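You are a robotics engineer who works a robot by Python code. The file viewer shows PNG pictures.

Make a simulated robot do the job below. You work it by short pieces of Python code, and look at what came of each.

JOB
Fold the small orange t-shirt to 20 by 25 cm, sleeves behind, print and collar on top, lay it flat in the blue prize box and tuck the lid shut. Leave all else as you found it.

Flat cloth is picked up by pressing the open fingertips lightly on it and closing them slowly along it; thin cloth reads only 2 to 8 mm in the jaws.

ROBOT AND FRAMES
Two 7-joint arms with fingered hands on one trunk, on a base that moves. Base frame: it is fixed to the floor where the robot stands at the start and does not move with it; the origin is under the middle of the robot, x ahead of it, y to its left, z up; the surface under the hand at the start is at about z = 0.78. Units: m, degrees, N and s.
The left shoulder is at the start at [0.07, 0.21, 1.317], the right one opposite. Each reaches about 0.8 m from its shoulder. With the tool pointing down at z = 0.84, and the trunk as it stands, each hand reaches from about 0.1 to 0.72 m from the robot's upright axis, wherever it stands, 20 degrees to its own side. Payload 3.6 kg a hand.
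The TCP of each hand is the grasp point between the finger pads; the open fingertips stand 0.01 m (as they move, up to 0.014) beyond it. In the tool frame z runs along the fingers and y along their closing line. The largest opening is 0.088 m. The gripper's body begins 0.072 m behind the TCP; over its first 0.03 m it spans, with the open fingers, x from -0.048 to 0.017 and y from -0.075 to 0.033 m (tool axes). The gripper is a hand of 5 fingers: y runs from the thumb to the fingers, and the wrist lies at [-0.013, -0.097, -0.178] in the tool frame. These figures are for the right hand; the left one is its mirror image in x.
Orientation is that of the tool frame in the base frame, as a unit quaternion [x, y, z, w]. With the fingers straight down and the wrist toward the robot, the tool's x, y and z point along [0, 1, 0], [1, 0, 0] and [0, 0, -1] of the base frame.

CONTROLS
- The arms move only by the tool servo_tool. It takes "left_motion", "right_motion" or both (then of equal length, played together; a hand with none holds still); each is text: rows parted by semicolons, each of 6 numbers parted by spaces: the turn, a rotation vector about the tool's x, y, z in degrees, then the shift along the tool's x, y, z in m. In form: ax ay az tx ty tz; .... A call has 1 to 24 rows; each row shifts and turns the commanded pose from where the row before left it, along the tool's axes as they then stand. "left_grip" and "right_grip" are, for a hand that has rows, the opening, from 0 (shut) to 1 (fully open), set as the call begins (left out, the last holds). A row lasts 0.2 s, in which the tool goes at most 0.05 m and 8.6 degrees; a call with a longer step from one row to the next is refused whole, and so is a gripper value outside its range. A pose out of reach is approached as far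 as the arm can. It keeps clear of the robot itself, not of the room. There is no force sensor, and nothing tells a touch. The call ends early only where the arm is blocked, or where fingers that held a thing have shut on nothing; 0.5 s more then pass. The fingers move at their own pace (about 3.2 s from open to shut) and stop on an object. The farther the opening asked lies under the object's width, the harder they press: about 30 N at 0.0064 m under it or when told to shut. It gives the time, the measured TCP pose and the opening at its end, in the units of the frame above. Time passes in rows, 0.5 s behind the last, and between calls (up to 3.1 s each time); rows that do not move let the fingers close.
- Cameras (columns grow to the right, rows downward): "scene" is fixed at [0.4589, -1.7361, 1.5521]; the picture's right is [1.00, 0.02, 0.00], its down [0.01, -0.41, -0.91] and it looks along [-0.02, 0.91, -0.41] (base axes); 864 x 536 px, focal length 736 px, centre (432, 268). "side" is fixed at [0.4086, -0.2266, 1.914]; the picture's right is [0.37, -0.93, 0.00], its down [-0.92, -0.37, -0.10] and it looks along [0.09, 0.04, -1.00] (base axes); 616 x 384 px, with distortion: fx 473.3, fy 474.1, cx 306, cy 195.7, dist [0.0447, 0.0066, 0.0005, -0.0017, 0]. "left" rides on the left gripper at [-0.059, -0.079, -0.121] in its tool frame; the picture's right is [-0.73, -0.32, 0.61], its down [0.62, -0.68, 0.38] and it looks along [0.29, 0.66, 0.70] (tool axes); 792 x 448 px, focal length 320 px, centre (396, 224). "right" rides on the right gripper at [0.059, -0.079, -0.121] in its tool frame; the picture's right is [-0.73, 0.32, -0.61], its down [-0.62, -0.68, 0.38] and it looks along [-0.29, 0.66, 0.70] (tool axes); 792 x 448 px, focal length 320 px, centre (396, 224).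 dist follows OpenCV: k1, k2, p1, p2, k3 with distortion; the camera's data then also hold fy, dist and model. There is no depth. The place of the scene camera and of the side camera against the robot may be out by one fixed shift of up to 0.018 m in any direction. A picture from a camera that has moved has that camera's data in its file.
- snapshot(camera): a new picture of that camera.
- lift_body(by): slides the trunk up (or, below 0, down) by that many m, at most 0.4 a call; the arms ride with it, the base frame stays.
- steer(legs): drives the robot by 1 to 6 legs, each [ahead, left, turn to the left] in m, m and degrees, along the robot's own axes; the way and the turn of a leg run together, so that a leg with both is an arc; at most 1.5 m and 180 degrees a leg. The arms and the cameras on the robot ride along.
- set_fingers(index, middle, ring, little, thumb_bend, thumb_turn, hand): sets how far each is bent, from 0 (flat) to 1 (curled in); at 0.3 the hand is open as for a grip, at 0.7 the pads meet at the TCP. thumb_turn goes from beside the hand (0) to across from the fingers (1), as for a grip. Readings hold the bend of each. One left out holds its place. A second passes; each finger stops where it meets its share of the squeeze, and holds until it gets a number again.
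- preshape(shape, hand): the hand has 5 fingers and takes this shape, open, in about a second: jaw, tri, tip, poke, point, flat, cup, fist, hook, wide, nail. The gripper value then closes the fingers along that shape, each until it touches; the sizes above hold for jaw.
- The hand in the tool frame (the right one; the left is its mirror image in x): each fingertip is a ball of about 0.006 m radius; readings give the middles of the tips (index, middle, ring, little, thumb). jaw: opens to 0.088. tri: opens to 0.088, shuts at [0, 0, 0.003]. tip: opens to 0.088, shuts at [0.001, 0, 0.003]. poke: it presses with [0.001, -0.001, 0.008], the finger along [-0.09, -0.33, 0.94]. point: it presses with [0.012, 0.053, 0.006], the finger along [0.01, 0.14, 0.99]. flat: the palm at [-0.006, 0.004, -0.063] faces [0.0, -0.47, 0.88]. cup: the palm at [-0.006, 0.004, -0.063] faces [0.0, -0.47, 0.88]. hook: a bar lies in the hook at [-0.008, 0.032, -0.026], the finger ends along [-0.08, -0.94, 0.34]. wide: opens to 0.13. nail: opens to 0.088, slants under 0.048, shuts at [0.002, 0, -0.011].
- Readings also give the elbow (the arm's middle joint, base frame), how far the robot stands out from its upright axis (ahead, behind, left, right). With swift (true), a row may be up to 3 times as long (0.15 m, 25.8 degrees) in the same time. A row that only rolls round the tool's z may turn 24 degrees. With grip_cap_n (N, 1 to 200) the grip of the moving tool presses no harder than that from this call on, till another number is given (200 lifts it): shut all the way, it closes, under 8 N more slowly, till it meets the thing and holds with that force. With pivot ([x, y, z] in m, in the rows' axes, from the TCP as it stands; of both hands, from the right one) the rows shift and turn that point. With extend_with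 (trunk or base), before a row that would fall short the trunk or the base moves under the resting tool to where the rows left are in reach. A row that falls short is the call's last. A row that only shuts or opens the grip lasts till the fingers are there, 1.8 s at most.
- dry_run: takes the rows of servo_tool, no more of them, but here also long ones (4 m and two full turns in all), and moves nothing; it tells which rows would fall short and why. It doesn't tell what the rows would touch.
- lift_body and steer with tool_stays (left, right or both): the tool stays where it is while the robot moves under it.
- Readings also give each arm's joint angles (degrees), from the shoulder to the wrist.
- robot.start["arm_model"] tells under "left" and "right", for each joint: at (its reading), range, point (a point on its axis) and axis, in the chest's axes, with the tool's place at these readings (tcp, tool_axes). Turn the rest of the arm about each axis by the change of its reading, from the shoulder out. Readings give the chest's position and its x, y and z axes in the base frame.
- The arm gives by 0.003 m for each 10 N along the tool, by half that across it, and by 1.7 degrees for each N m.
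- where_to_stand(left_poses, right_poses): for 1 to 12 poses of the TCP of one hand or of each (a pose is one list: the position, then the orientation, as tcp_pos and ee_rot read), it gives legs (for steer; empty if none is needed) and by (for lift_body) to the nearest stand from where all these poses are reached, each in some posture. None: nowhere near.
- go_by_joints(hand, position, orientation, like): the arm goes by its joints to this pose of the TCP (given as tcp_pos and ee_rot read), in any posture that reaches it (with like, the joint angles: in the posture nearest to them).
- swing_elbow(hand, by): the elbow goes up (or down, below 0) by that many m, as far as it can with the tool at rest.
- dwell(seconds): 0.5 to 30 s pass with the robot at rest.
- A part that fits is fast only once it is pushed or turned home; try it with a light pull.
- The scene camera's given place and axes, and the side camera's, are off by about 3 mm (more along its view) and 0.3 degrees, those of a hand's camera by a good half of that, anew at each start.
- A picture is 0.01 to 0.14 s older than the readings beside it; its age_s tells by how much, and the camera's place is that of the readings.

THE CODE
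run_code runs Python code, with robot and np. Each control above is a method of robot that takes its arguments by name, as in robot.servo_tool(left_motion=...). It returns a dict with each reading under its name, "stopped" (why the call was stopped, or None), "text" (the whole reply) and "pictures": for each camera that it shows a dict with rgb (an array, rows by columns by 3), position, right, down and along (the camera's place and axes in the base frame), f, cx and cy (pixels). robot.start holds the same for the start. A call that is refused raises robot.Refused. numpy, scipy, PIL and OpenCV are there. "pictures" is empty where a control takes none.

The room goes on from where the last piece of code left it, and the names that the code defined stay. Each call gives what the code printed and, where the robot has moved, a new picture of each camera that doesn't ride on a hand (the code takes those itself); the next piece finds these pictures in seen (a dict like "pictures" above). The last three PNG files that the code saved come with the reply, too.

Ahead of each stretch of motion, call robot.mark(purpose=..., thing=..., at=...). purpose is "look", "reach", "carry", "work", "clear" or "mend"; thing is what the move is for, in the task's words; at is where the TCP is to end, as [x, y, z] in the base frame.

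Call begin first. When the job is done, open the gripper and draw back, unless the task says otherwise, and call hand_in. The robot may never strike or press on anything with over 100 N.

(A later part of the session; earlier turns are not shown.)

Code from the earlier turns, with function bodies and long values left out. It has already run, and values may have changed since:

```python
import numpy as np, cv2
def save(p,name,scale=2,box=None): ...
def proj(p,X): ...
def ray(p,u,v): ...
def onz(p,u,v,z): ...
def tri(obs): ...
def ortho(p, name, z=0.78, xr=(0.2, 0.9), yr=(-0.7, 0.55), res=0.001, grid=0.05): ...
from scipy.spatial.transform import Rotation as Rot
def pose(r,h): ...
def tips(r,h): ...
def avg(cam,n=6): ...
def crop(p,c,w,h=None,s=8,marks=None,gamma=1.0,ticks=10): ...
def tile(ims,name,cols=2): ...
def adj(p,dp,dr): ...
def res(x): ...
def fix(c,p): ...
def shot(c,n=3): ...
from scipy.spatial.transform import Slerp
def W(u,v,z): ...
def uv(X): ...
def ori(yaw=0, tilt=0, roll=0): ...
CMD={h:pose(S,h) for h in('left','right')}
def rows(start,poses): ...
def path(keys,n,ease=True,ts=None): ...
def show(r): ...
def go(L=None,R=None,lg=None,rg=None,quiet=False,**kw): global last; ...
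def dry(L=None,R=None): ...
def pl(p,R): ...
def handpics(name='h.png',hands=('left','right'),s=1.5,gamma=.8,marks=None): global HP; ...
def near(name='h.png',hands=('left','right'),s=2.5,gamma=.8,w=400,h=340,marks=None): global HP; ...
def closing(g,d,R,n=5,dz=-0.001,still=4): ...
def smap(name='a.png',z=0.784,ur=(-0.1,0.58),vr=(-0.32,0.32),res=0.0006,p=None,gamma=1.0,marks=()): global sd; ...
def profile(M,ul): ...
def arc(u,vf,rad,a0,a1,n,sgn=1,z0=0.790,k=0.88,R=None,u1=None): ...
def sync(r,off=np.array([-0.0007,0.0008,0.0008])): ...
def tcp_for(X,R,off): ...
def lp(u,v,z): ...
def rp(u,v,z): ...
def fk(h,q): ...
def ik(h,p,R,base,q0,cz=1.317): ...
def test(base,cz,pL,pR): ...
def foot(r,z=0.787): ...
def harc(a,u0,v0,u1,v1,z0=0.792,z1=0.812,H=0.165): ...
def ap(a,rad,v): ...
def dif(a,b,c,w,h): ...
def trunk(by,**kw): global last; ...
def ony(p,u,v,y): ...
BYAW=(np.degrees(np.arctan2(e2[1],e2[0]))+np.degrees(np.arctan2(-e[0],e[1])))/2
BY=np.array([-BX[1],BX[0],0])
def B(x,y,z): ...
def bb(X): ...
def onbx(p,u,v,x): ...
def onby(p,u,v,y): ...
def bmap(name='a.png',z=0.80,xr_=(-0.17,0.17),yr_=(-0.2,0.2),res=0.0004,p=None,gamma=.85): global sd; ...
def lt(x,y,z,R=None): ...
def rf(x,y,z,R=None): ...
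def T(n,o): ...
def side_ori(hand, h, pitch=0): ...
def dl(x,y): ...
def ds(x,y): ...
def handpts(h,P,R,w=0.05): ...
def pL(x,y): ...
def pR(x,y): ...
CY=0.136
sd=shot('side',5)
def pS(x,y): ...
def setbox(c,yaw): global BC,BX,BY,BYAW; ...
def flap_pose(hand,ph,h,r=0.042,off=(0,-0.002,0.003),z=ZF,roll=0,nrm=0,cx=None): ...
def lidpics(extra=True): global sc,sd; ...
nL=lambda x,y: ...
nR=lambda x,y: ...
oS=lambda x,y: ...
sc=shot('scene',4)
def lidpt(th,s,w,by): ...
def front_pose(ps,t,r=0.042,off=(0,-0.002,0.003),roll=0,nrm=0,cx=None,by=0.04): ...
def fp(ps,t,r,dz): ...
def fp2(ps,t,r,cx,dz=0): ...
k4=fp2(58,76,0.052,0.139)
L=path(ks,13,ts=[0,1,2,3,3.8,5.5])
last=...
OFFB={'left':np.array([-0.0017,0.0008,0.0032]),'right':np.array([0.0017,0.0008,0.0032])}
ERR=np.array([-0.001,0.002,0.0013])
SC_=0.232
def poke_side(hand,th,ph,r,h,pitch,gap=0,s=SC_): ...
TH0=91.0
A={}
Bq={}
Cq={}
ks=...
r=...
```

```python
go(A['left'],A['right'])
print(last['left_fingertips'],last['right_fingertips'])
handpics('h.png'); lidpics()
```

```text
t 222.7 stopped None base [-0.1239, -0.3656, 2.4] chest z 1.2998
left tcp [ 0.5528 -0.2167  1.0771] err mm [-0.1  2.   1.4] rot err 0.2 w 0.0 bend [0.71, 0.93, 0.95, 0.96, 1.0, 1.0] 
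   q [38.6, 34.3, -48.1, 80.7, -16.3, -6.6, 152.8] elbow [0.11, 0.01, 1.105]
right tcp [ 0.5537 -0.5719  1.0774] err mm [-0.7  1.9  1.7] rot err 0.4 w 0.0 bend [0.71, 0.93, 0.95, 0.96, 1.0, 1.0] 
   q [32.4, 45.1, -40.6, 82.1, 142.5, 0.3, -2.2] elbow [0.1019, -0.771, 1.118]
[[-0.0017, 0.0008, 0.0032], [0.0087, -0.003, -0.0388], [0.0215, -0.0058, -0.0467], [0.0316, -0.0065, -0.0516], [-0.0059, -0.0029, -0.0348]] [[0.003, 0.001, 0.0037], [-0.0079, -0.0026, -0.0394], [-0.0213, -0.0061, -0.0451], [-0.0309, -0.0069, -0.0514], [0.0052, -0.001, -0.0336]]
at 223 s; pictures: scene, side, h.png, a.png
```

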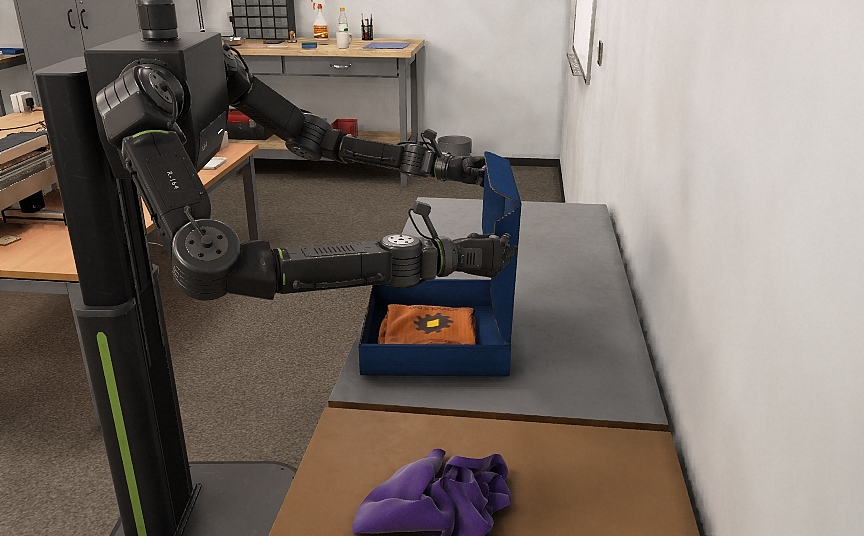

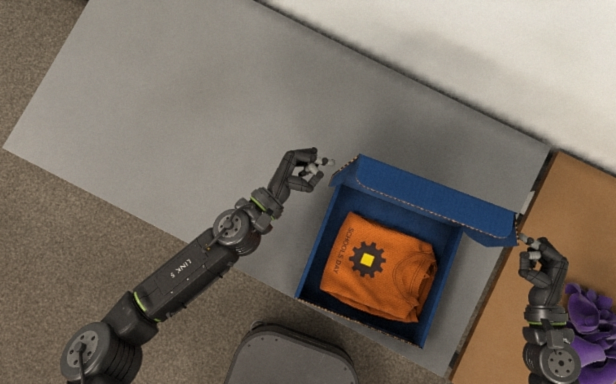

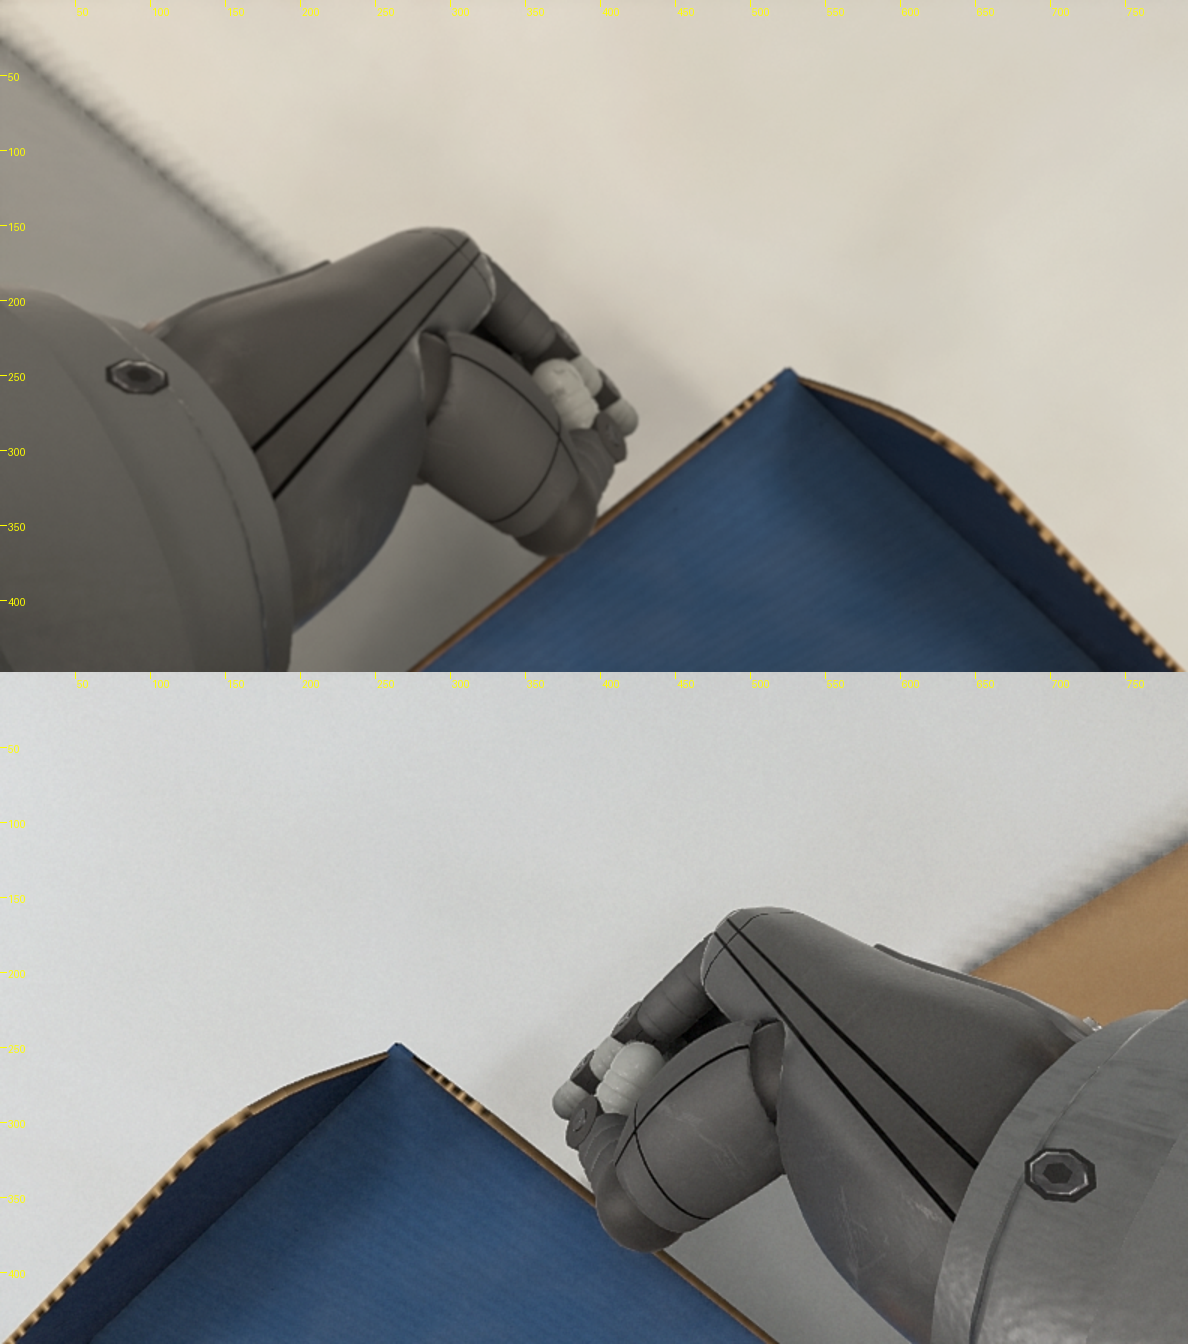

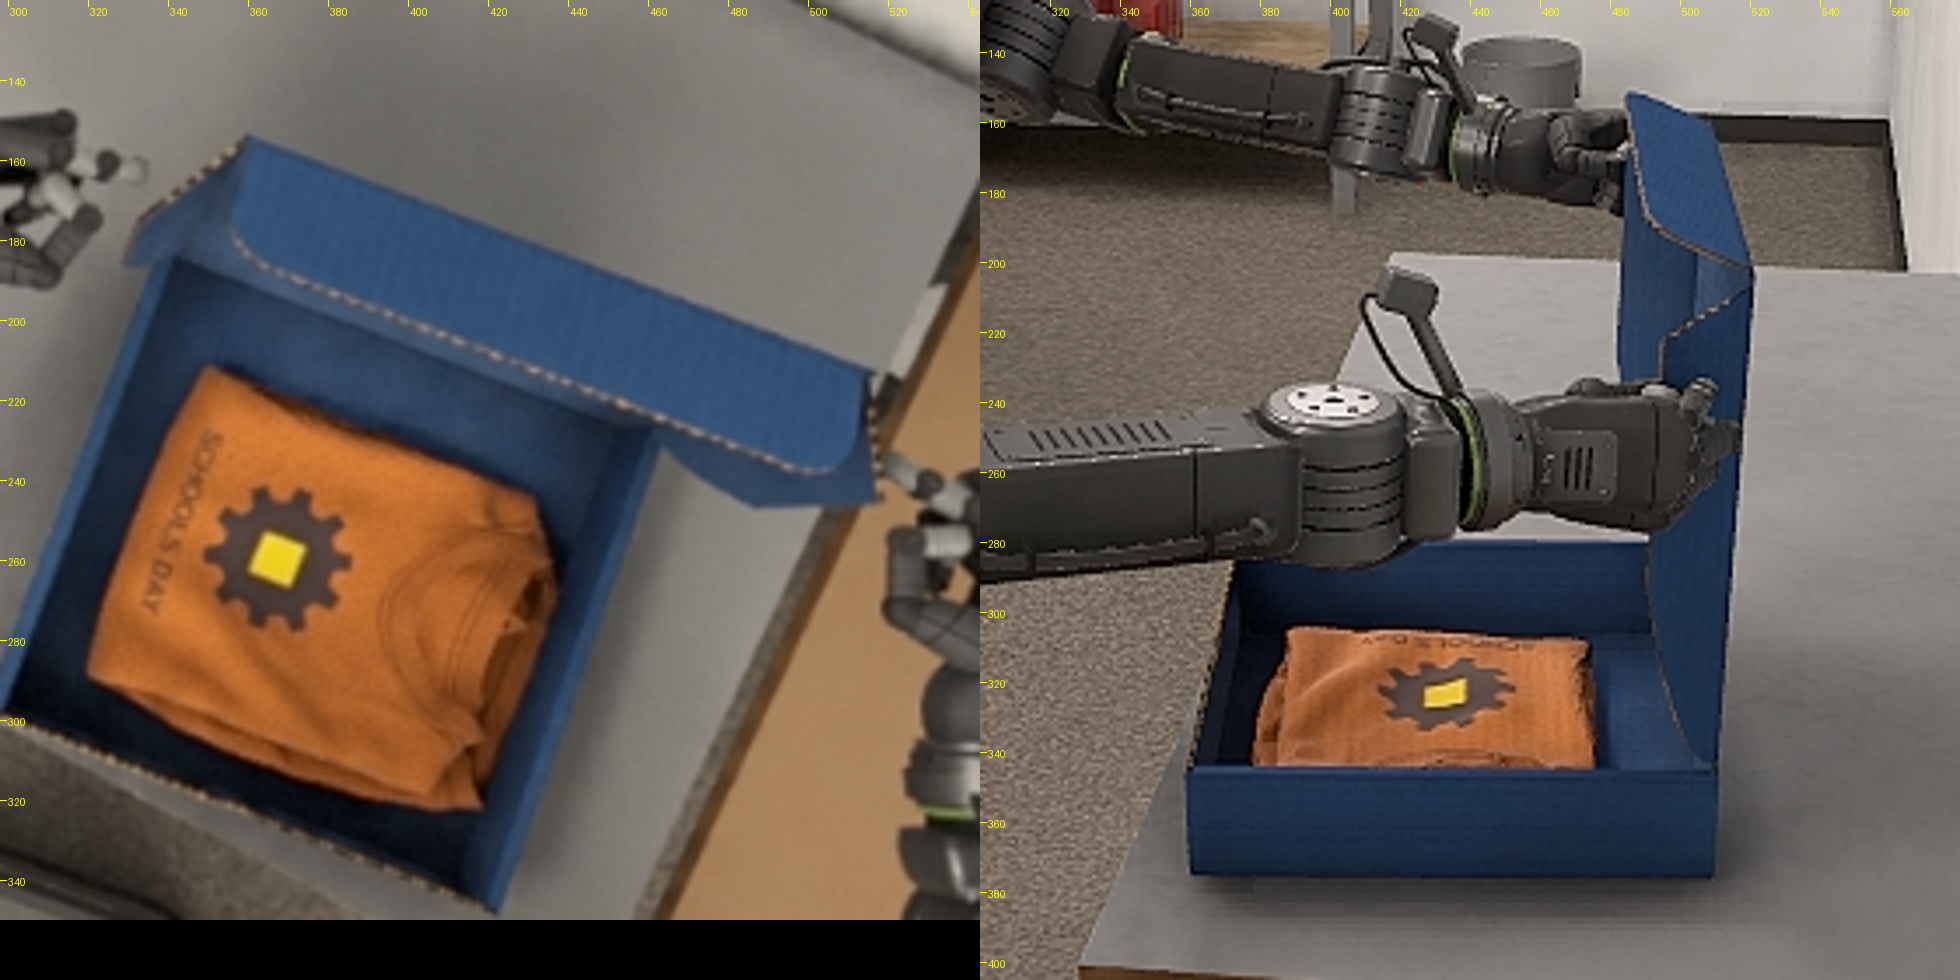

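```python
robot.mark(purpose='work',thing='box lid (hold its side flaps in and lower it)',at=Cq['right'][-1][0].tolist())
go(Bq['left'],Bq['right'])
for h in ('left','right'): print(bb(tips(last,h)[0]).round(4))
near('h.png'); lidpics()
```

```text
t 224.6 stopped None base [-0.1239, -0.3655, 2.4] chest z 1.2993
left tcp [ 0.5266 -0.251   1.0759] err mm [-0.9  4.3  2. ] rot err 0.3 w 0.0 bend [0.7, 0.93, 0.95, 0.96, 1.0, 1.0] 
   q [36.3, 34.1, -48.6, 86.2, -10.5, -7.9, 145.4] elbow [0.103, 0.008, 1.096]
right tcp [ 0.5276 -0.5374  1.0756] err mm [-1.1  0.   1.7] rot err 0.4 w 0.0 bend [0.71, 0.93, 0.95, 0.96, 1.0, 1.0] 
   q [31.3, 46.6, -43.7, 88.4, 142.4, 2.6, -1.4] elbow [0.096, -0.776, 1.118]
[0.0991 0.1415 1.0772]
[ 0.0981 -0.1399  1.0783]
at 225 s; pictures: scene, side, h.png, a.png
```

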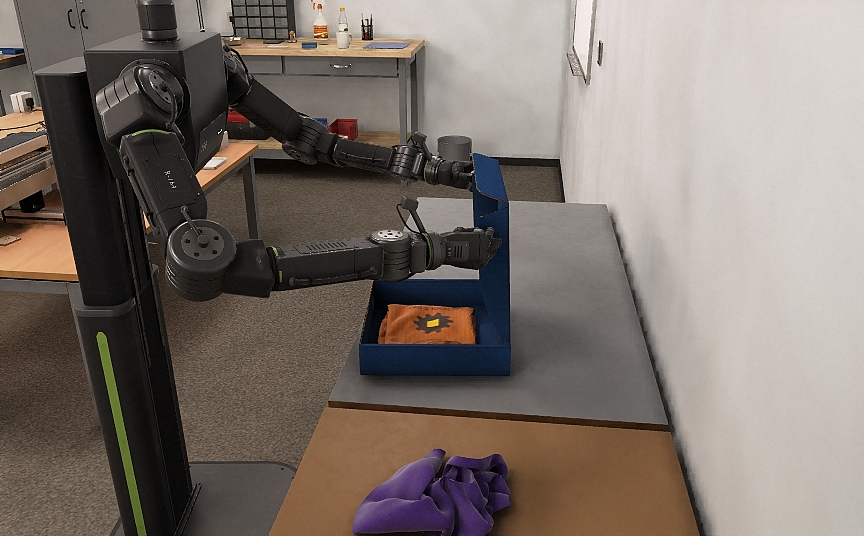

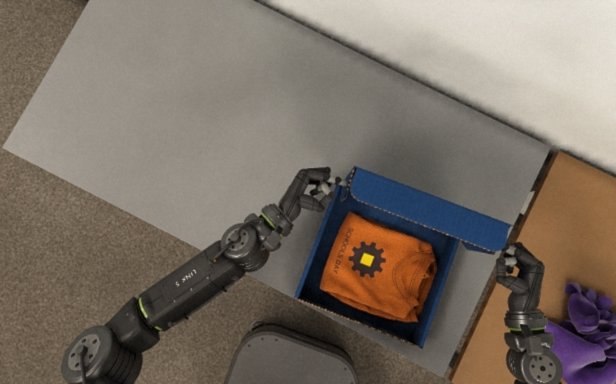

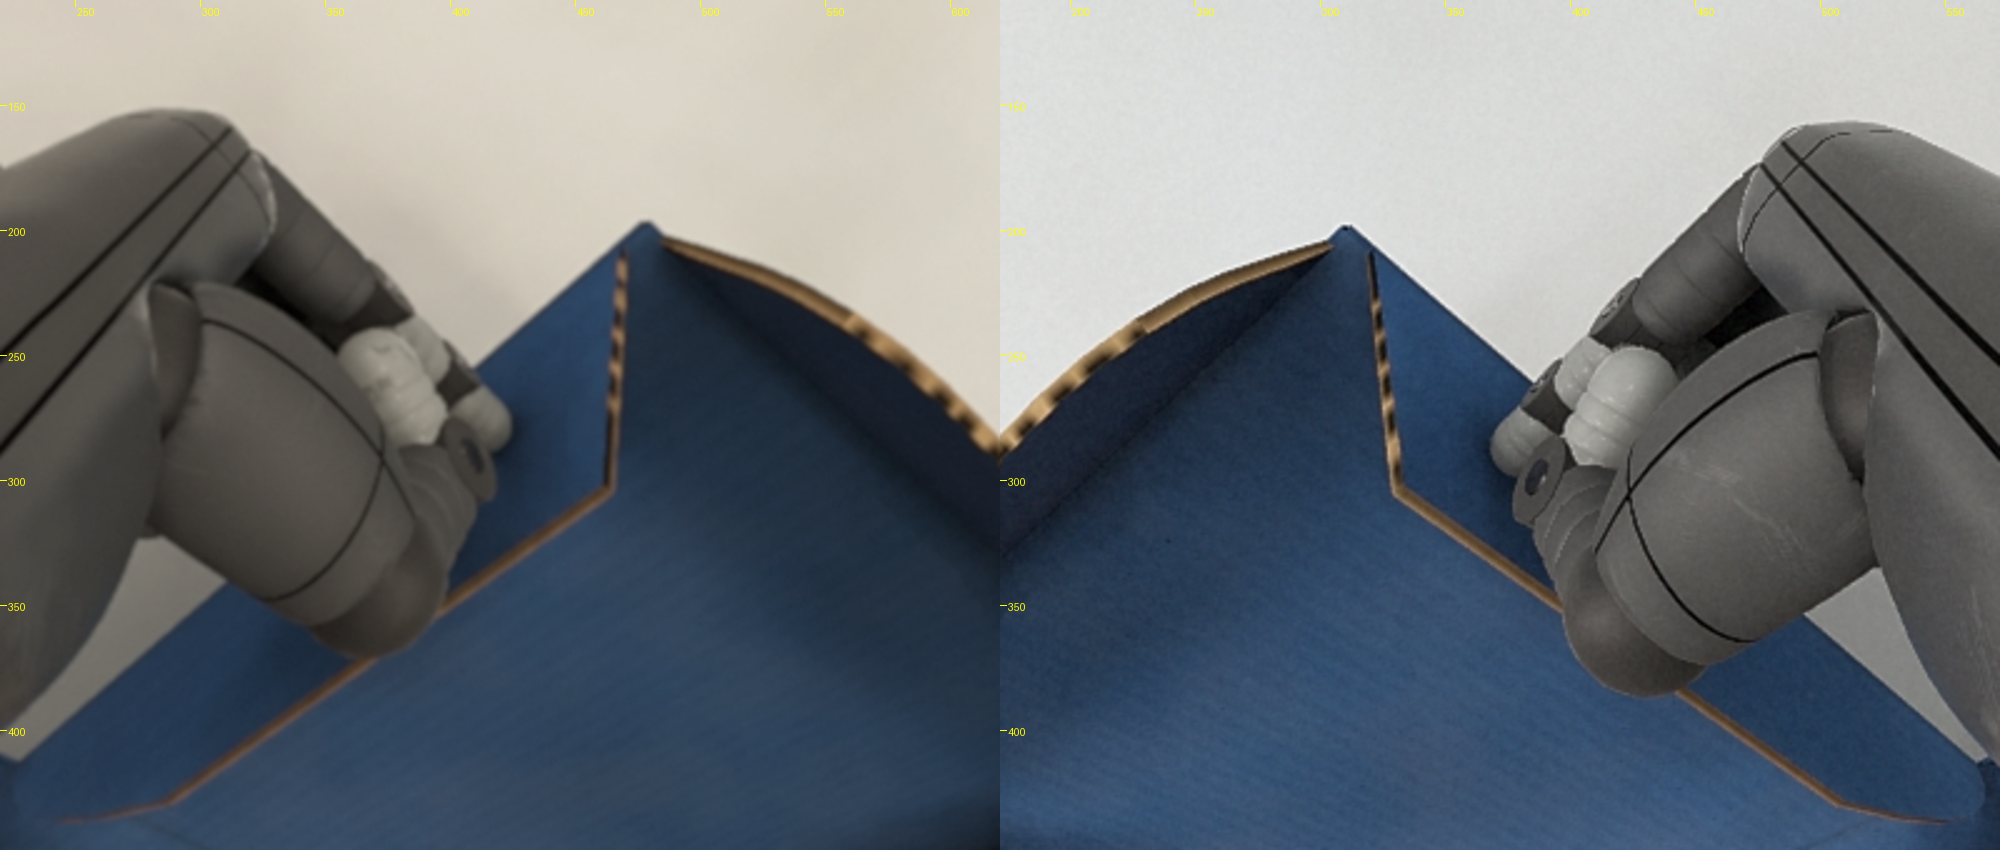

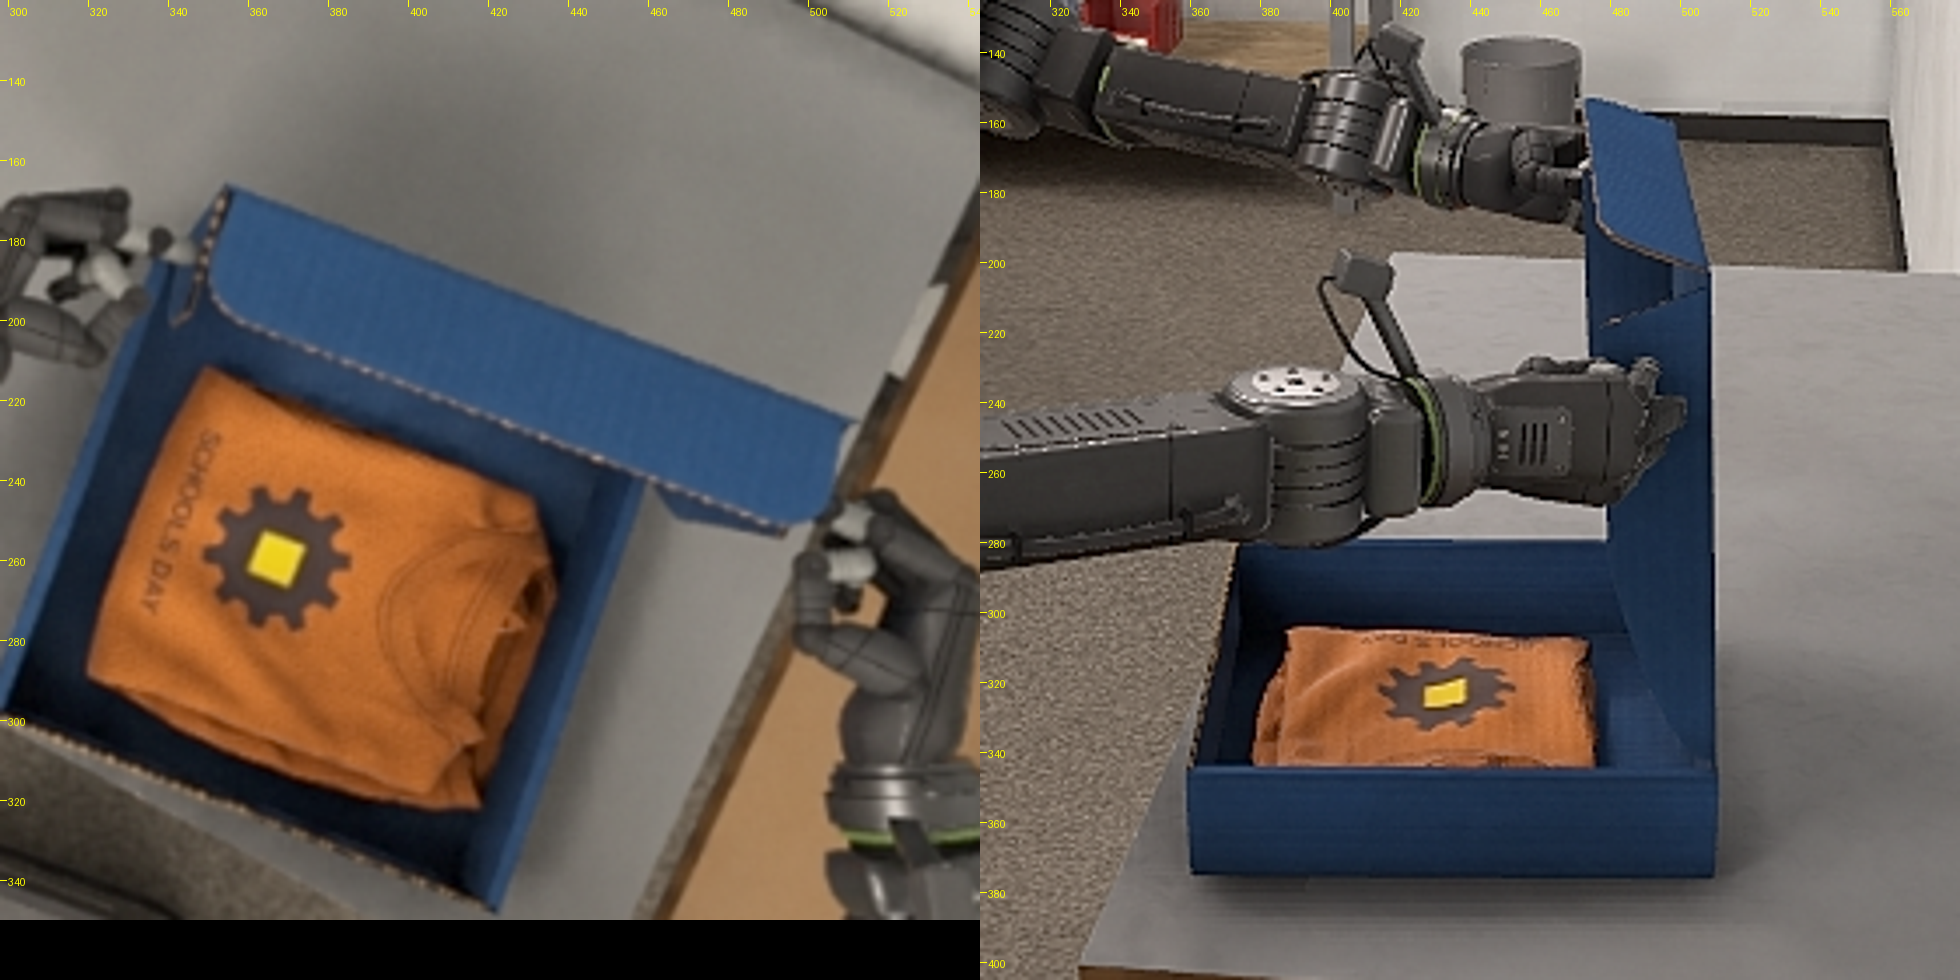

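```python
def arc(hand,th):
    u=(86.6-th)/72.6
    return poke_side(hand,th,99.5,0.031,26-16*u,5+10*u)
ths=86.6+(45-86.6)*np.array([0.04,0.11,0.2,0.31,0.43,0.55,0.67,0.78,0.88,0.95,1.0])
L=[arc('left',t) for t in ths];Rr=[arc('right',t) for t in ths]
print(bb(CMD['left'][0]).round(4),bb(arc('left',86.6)[0]).round(4))
r=dry(L,Rr)
if 'every row' in r['text']:
    go(L,Rr)
    for h in ('left','right'): print(bb(tips(last,h)[0]).round(4))
    near('h.png'); lidpics()
```

```text
[0.0965 0.1391 1.0739] [0.0958 0.1389 1.073 ]
every row is in reach
left fingertips at the last pose, as now bent (base frame): [[0.389, -0.256, 0.988], [0.372, -0.217, 0.986], [0.366, -0.208, 0.974], [0.363, -0.201, 0.964], [0.374, -0.224, 0.997]]
right fingertips at the last pose, as now bent (base frame): [[0.389, -0.534, 0.988], [0.373, -0.574, 0.986], [0.367, -0.582, 0.975], [0.364, -0.589, 0.966], [0.376, -0.567, 0.998]]
t 227.5 stopped None base [-0.1239, -0.3656, 2.4] chest z 1.2993
left tcp [ 0.3856 -0.2522  0.9871] err mm [-0.5  3.4  1.9] rot err 0.4 w 0.0 bend [0.71, 0.93, 0.95, 0.96, 1.0, 1.0] 
   q [11.5, 42.1, -41.3, 101.6, -14.9, -0.9, 137.6] elbow [-0.003, 0.042, 1.068]
right tcp [ 0.3865 -0.5371  0.9879] err mm [-0.8  1.2  2.7] rot err 0.4 w 0.0 bend [0.71, 0.93, 0.95, 0.96, 1.0, 1.0] 
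   q [-3.4, 44.8, -20.1, 101.5, 131.7, -10.8, -9.7] elbow [-0.025, -0.781, 1.074]
[-0.0445  0.1401  0.9894]
[-0.044  -0.139   0.9893]
at 227 s; pictures: scene, side, h.png, a.png
```

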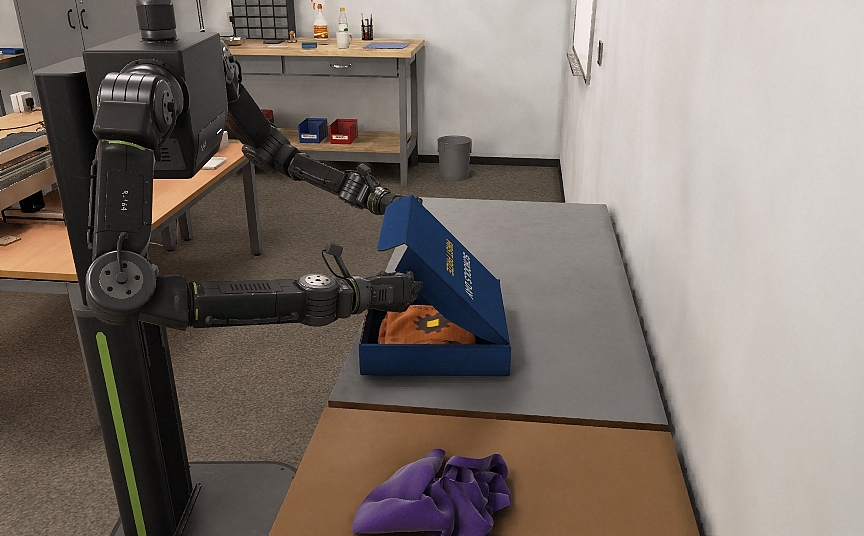

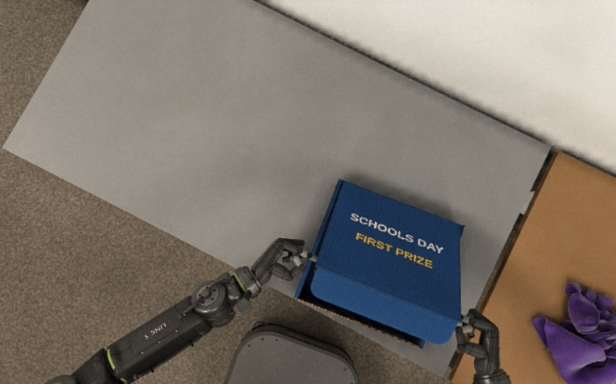

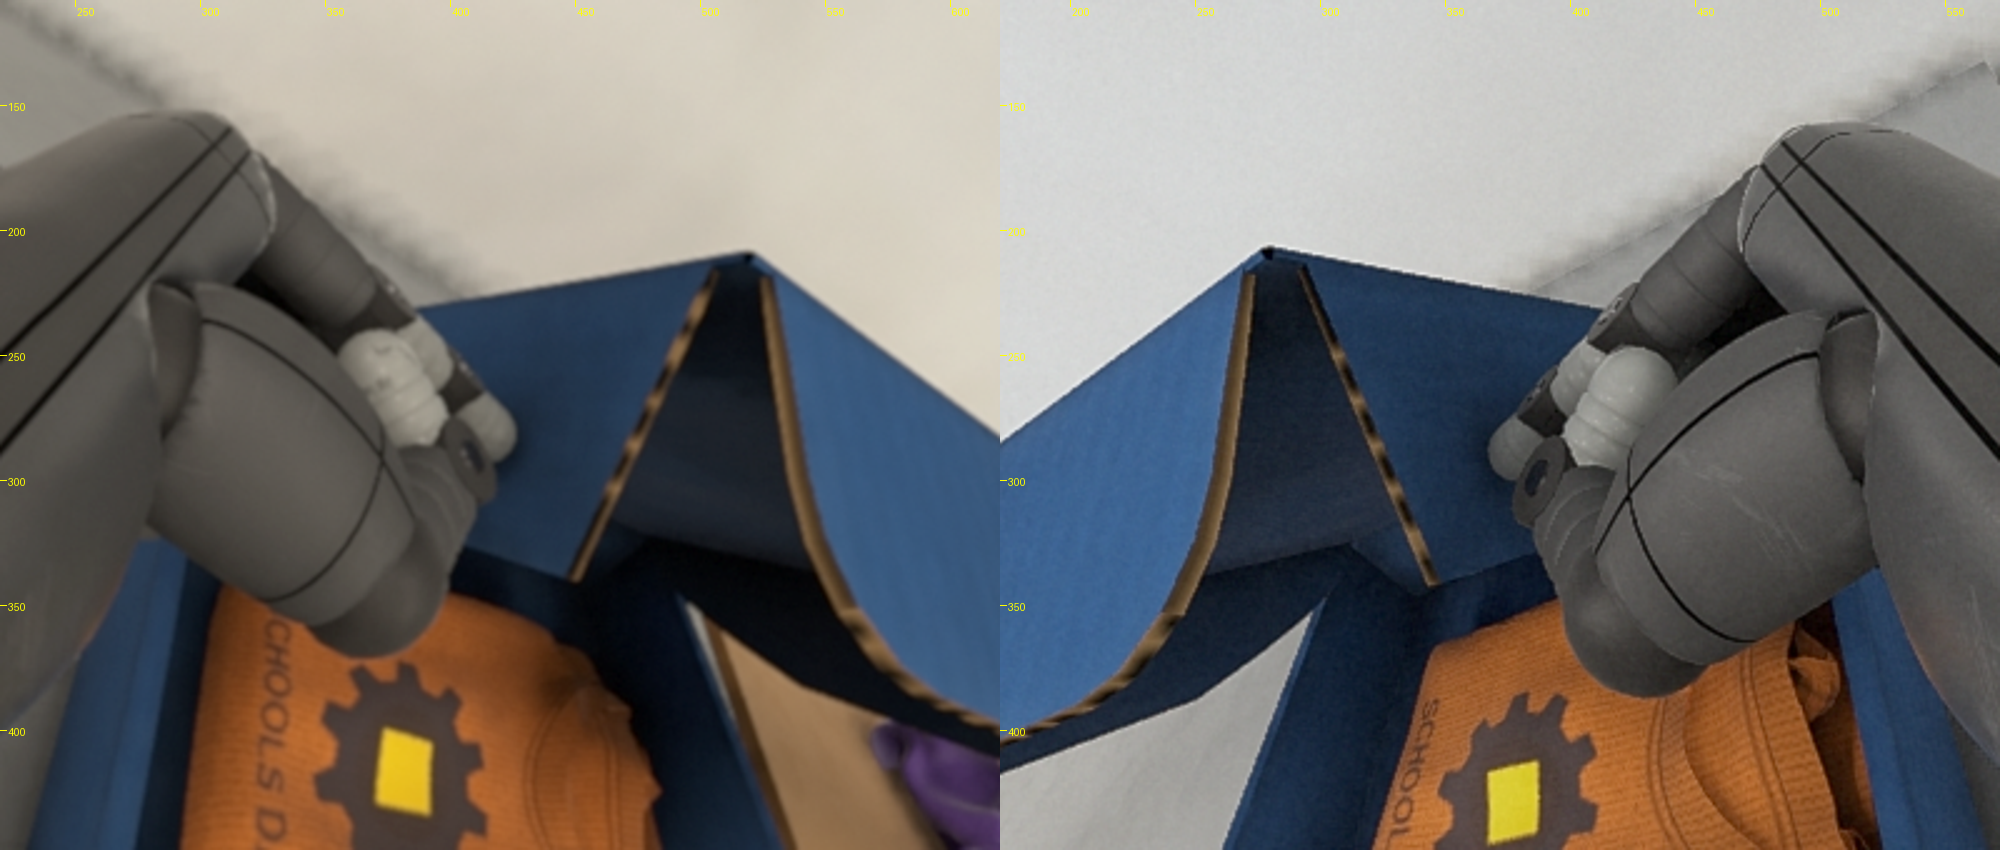

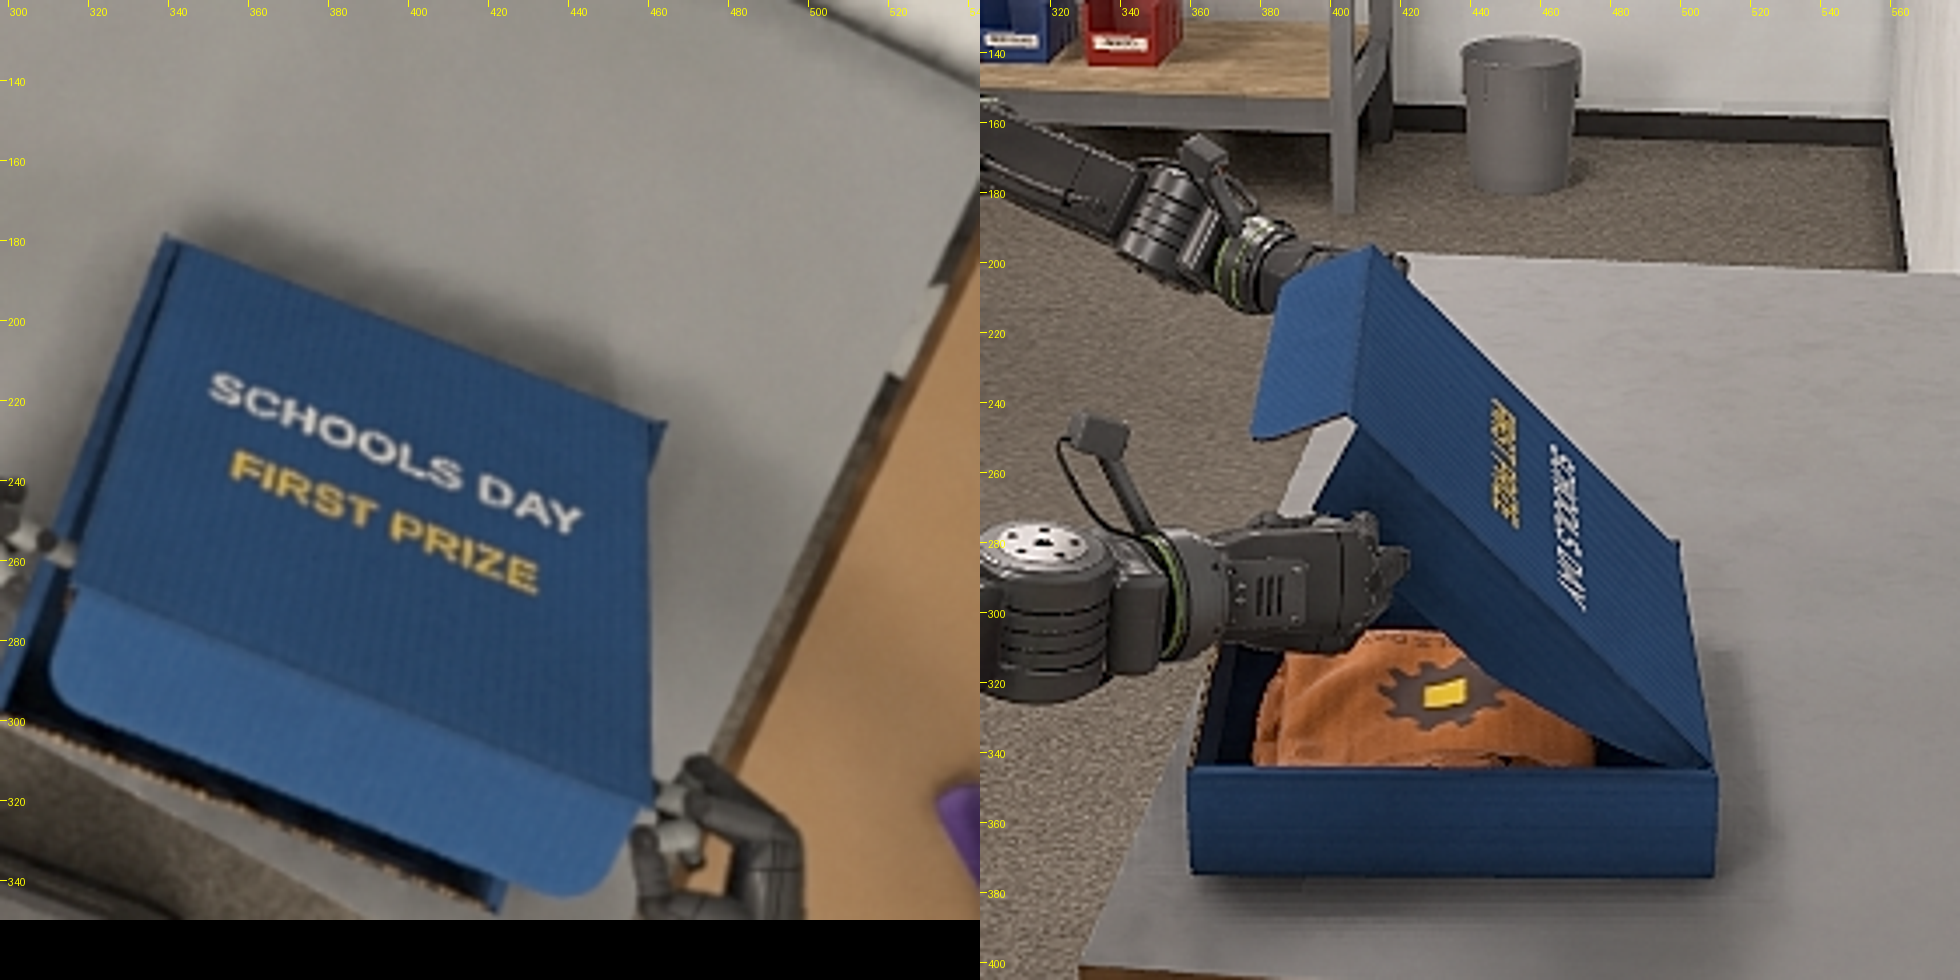

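```python
ths=45+(14-45)*np.array([0.06,0.16,0.29,0.43,0.57,0.70,0.81,0.90,0.96,1.0])
L=[arc('left',t) for t in ths];Rr=[arc('right',t) for t in ths]
r=dry(L,Rr)
def lidpics():
    global sd,sc
    sd=shot('side',4); sc=shot('scene',4)
    tile([crop(sd,(385,270),220,220,s=4.4,gamma=.8,ticks=20),crop(sc,(425,305),220,220,s=4.4,gamma=.7,ticks=20)],'a.png')
if 'every row' in r['text']:
    go(L,Rr)
    for h in ('left','right'): print(bb(tips(last,h)[0]).round(4))
    handpics('h.png',gamma=.7); lidpics()
```

```text
every row is in reach
left fingertips at the last pose, as now bent (base frame): [[0.341, -0.256, 0.872], [0.331, -0.215, 0.872], [0.326, -0.205, 0.862], [0.323, -0.198, 0.853], [0.332, -0.223, 0.884]]
right fingertips at the last pose, as now bent (base frame): [[0.342, -0.534, 0.872], [0.331, -0.576, 0.873], [0.327, -0.585, 0.862], [0.324, -0.593, 0.854], [0.334, -0.569, 0.885]]
t 230.1 stopped None base [-0.1239, -0.3656, 2.4] chest z 1.2996
left tcp [ 0.3395 -0.2529  0.8709] err mm [-0.7  2.6  1.8] rot err 0.3 w 0.0 bend [0.7, 0.93, 0.95, 0.96, 1.0, 1.0] 
   q [4.7, 34.2, -39.0, 83.4, -23.3, 17.7, 131.5] elbow [-0.026, 0.007, 1.039]
right tcp [ 0.3403 -0.5376  0.8711] err mm [-1.1  1.1  2. ] rot err 0.2 w 0.0 bend [0.7, 0.93, 0.95, 0.96, 1.0, 1.0] 
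   q [-7.8, 30.1, -12.1, 82.4, 129.3, -32.7, -28.6] elbow [-0.05, -0.722, 1.03]
[-0.0907  0.1388  0.8721]
[-0.0896 -0.1387  0.8717]
at 230 s; pictures: scene, side, h.png, a.png
```

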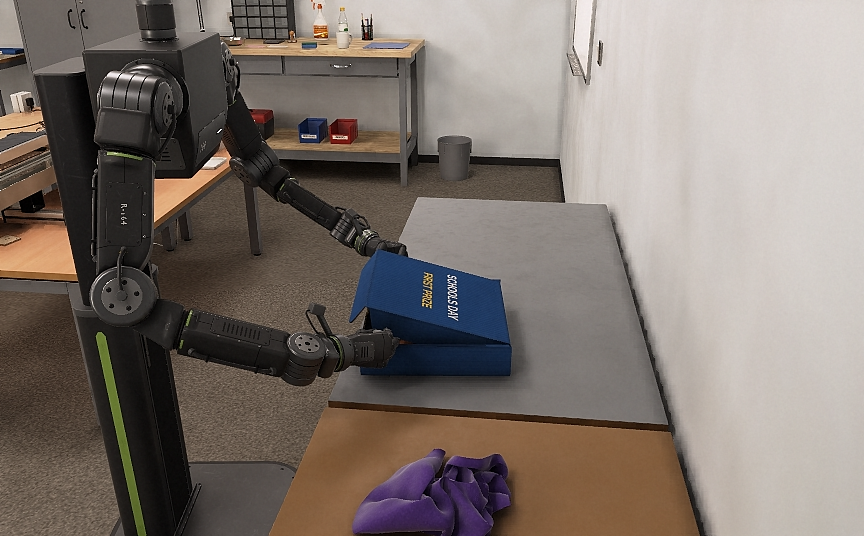

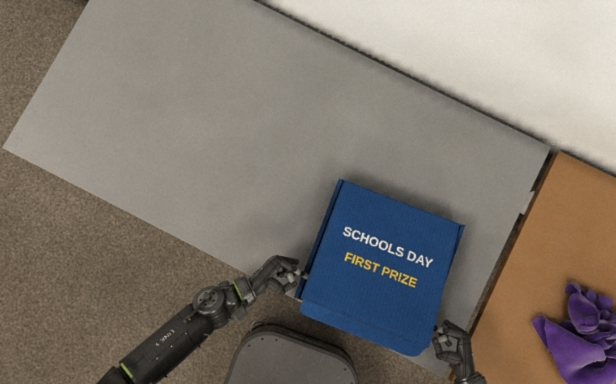

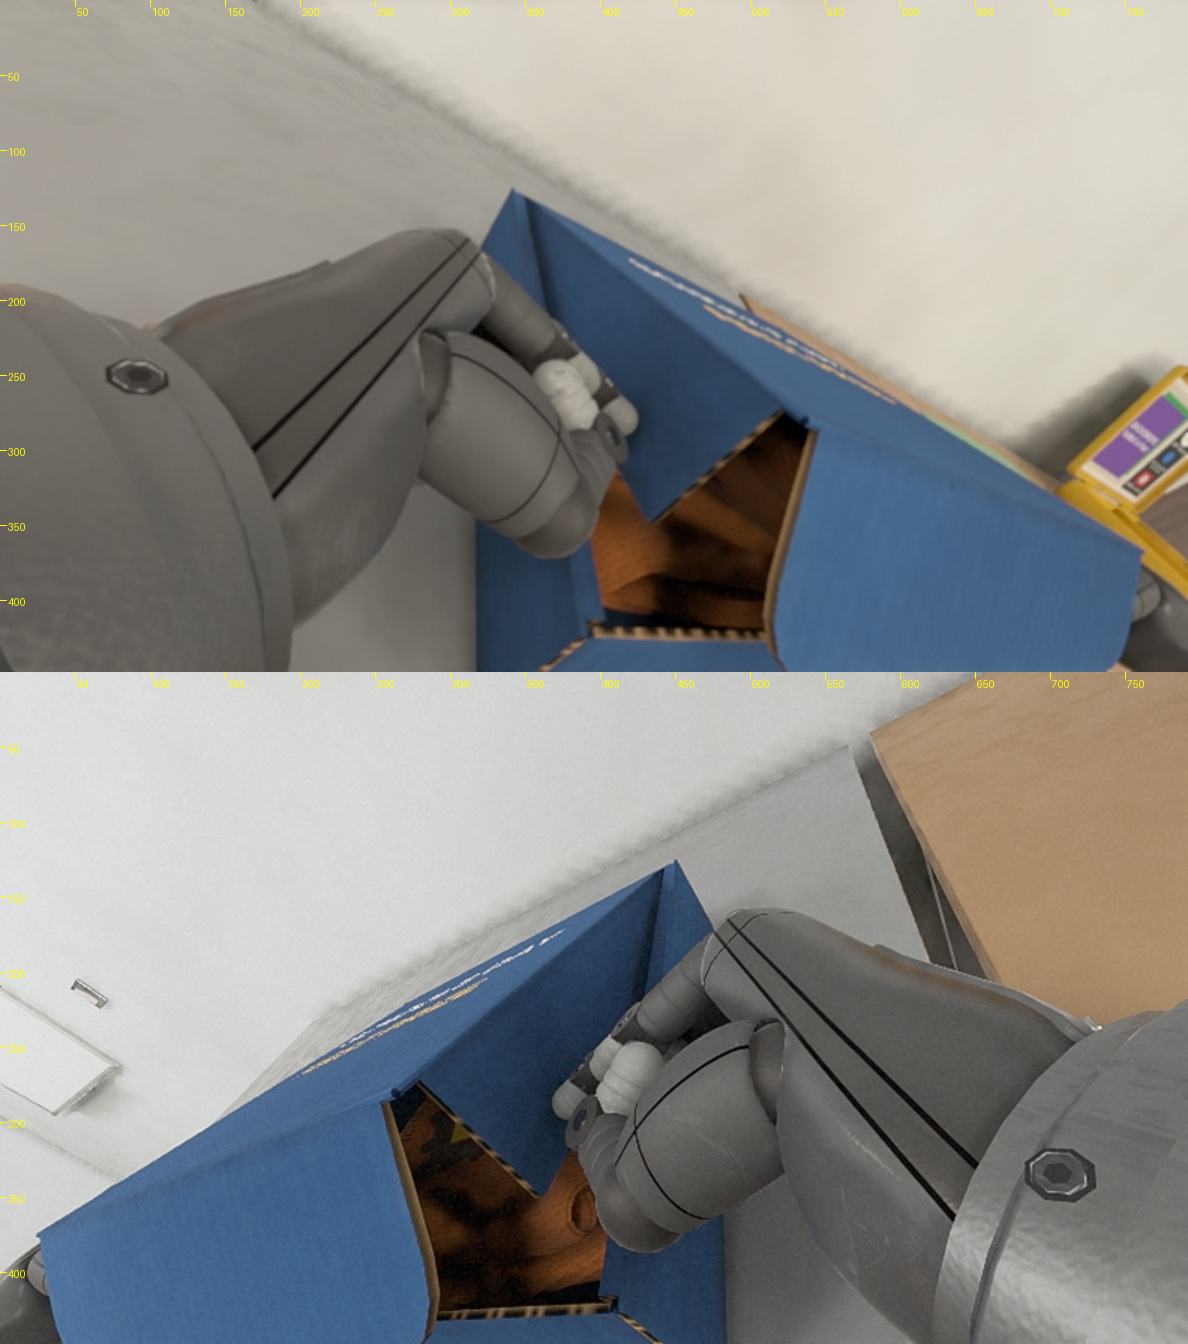

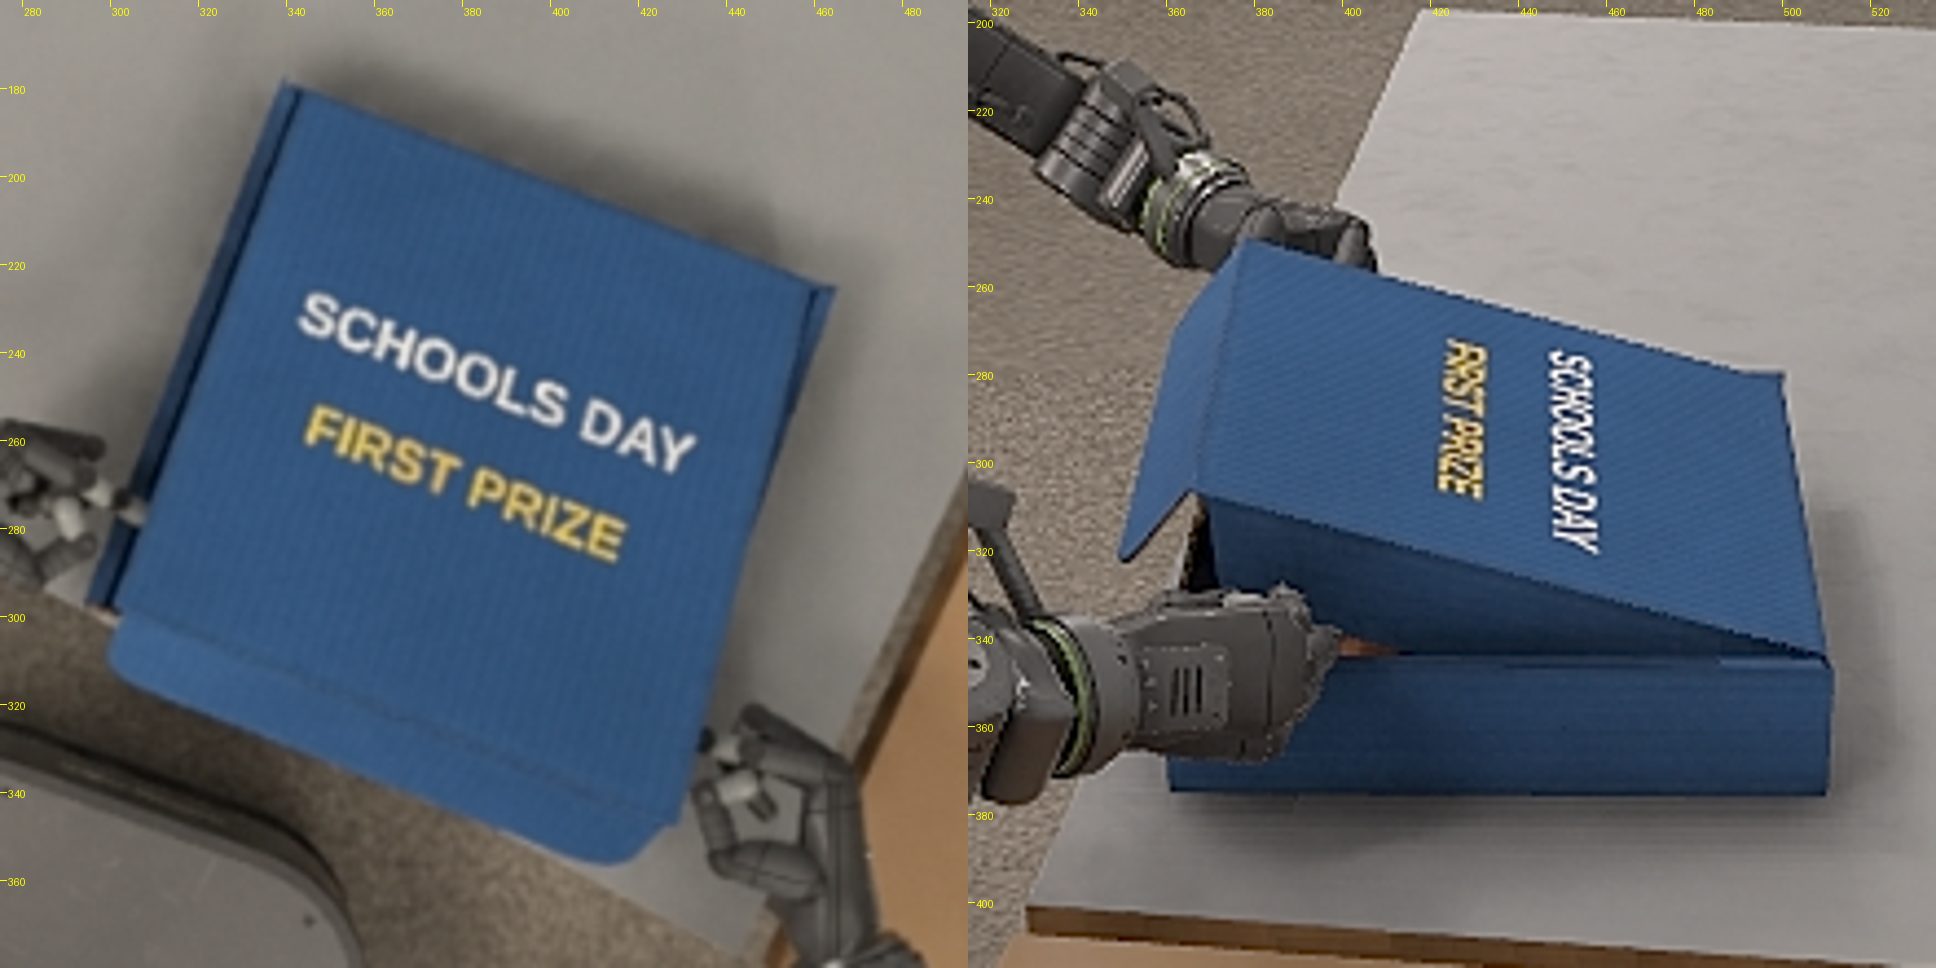

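```python
sc_a=sc
L=path([CMD['left'],(CMD['left'][0]+0.018*BY,CMD['left'][1])],4); Rr=path([CMD['right'],(CMD['right'][0]-0.018*BY,CMD['right'][1])],4)
robot.mark(purpose='clear',thing='side flaps of the box lid',at=Rr[-1][0].tolist())
go(L,Rr)
handpics('h.png',gamma=.7); lidpics()
```

```text
t 232.4 stopped None base [-0.1239, -0.3656, 2.4] chest z 1.2993
left tcp [ 0.3398 -0.2356  0.8702] err mm [-0.4  1.9  1.1] rot err 0.1 w 0.0 bend [0.71, 0.93, 0.95, 0.96, 1.0, 1.0] 
   q [4.5, 35.8, -38.1, 82.6, -22.4, 19.8, 131.6] elbow [-0.028, 0.014, 1.043]
right tcp [ 0.3402 -0.5547  0.871 ] err mm [-1.3  2.   1.9] rot err 0.2 w 0.0 bend [0.71, 0.93, 0.95, 0.96, 1.0, 1.0] 
   q [-7.8, 32.0, -11.6, 81.2, 132.1, -34.3, -30.1] elbow [-0.049, -0.73, 1.035]
at 232 s; pictures: scene, side, h.png, a.png
```

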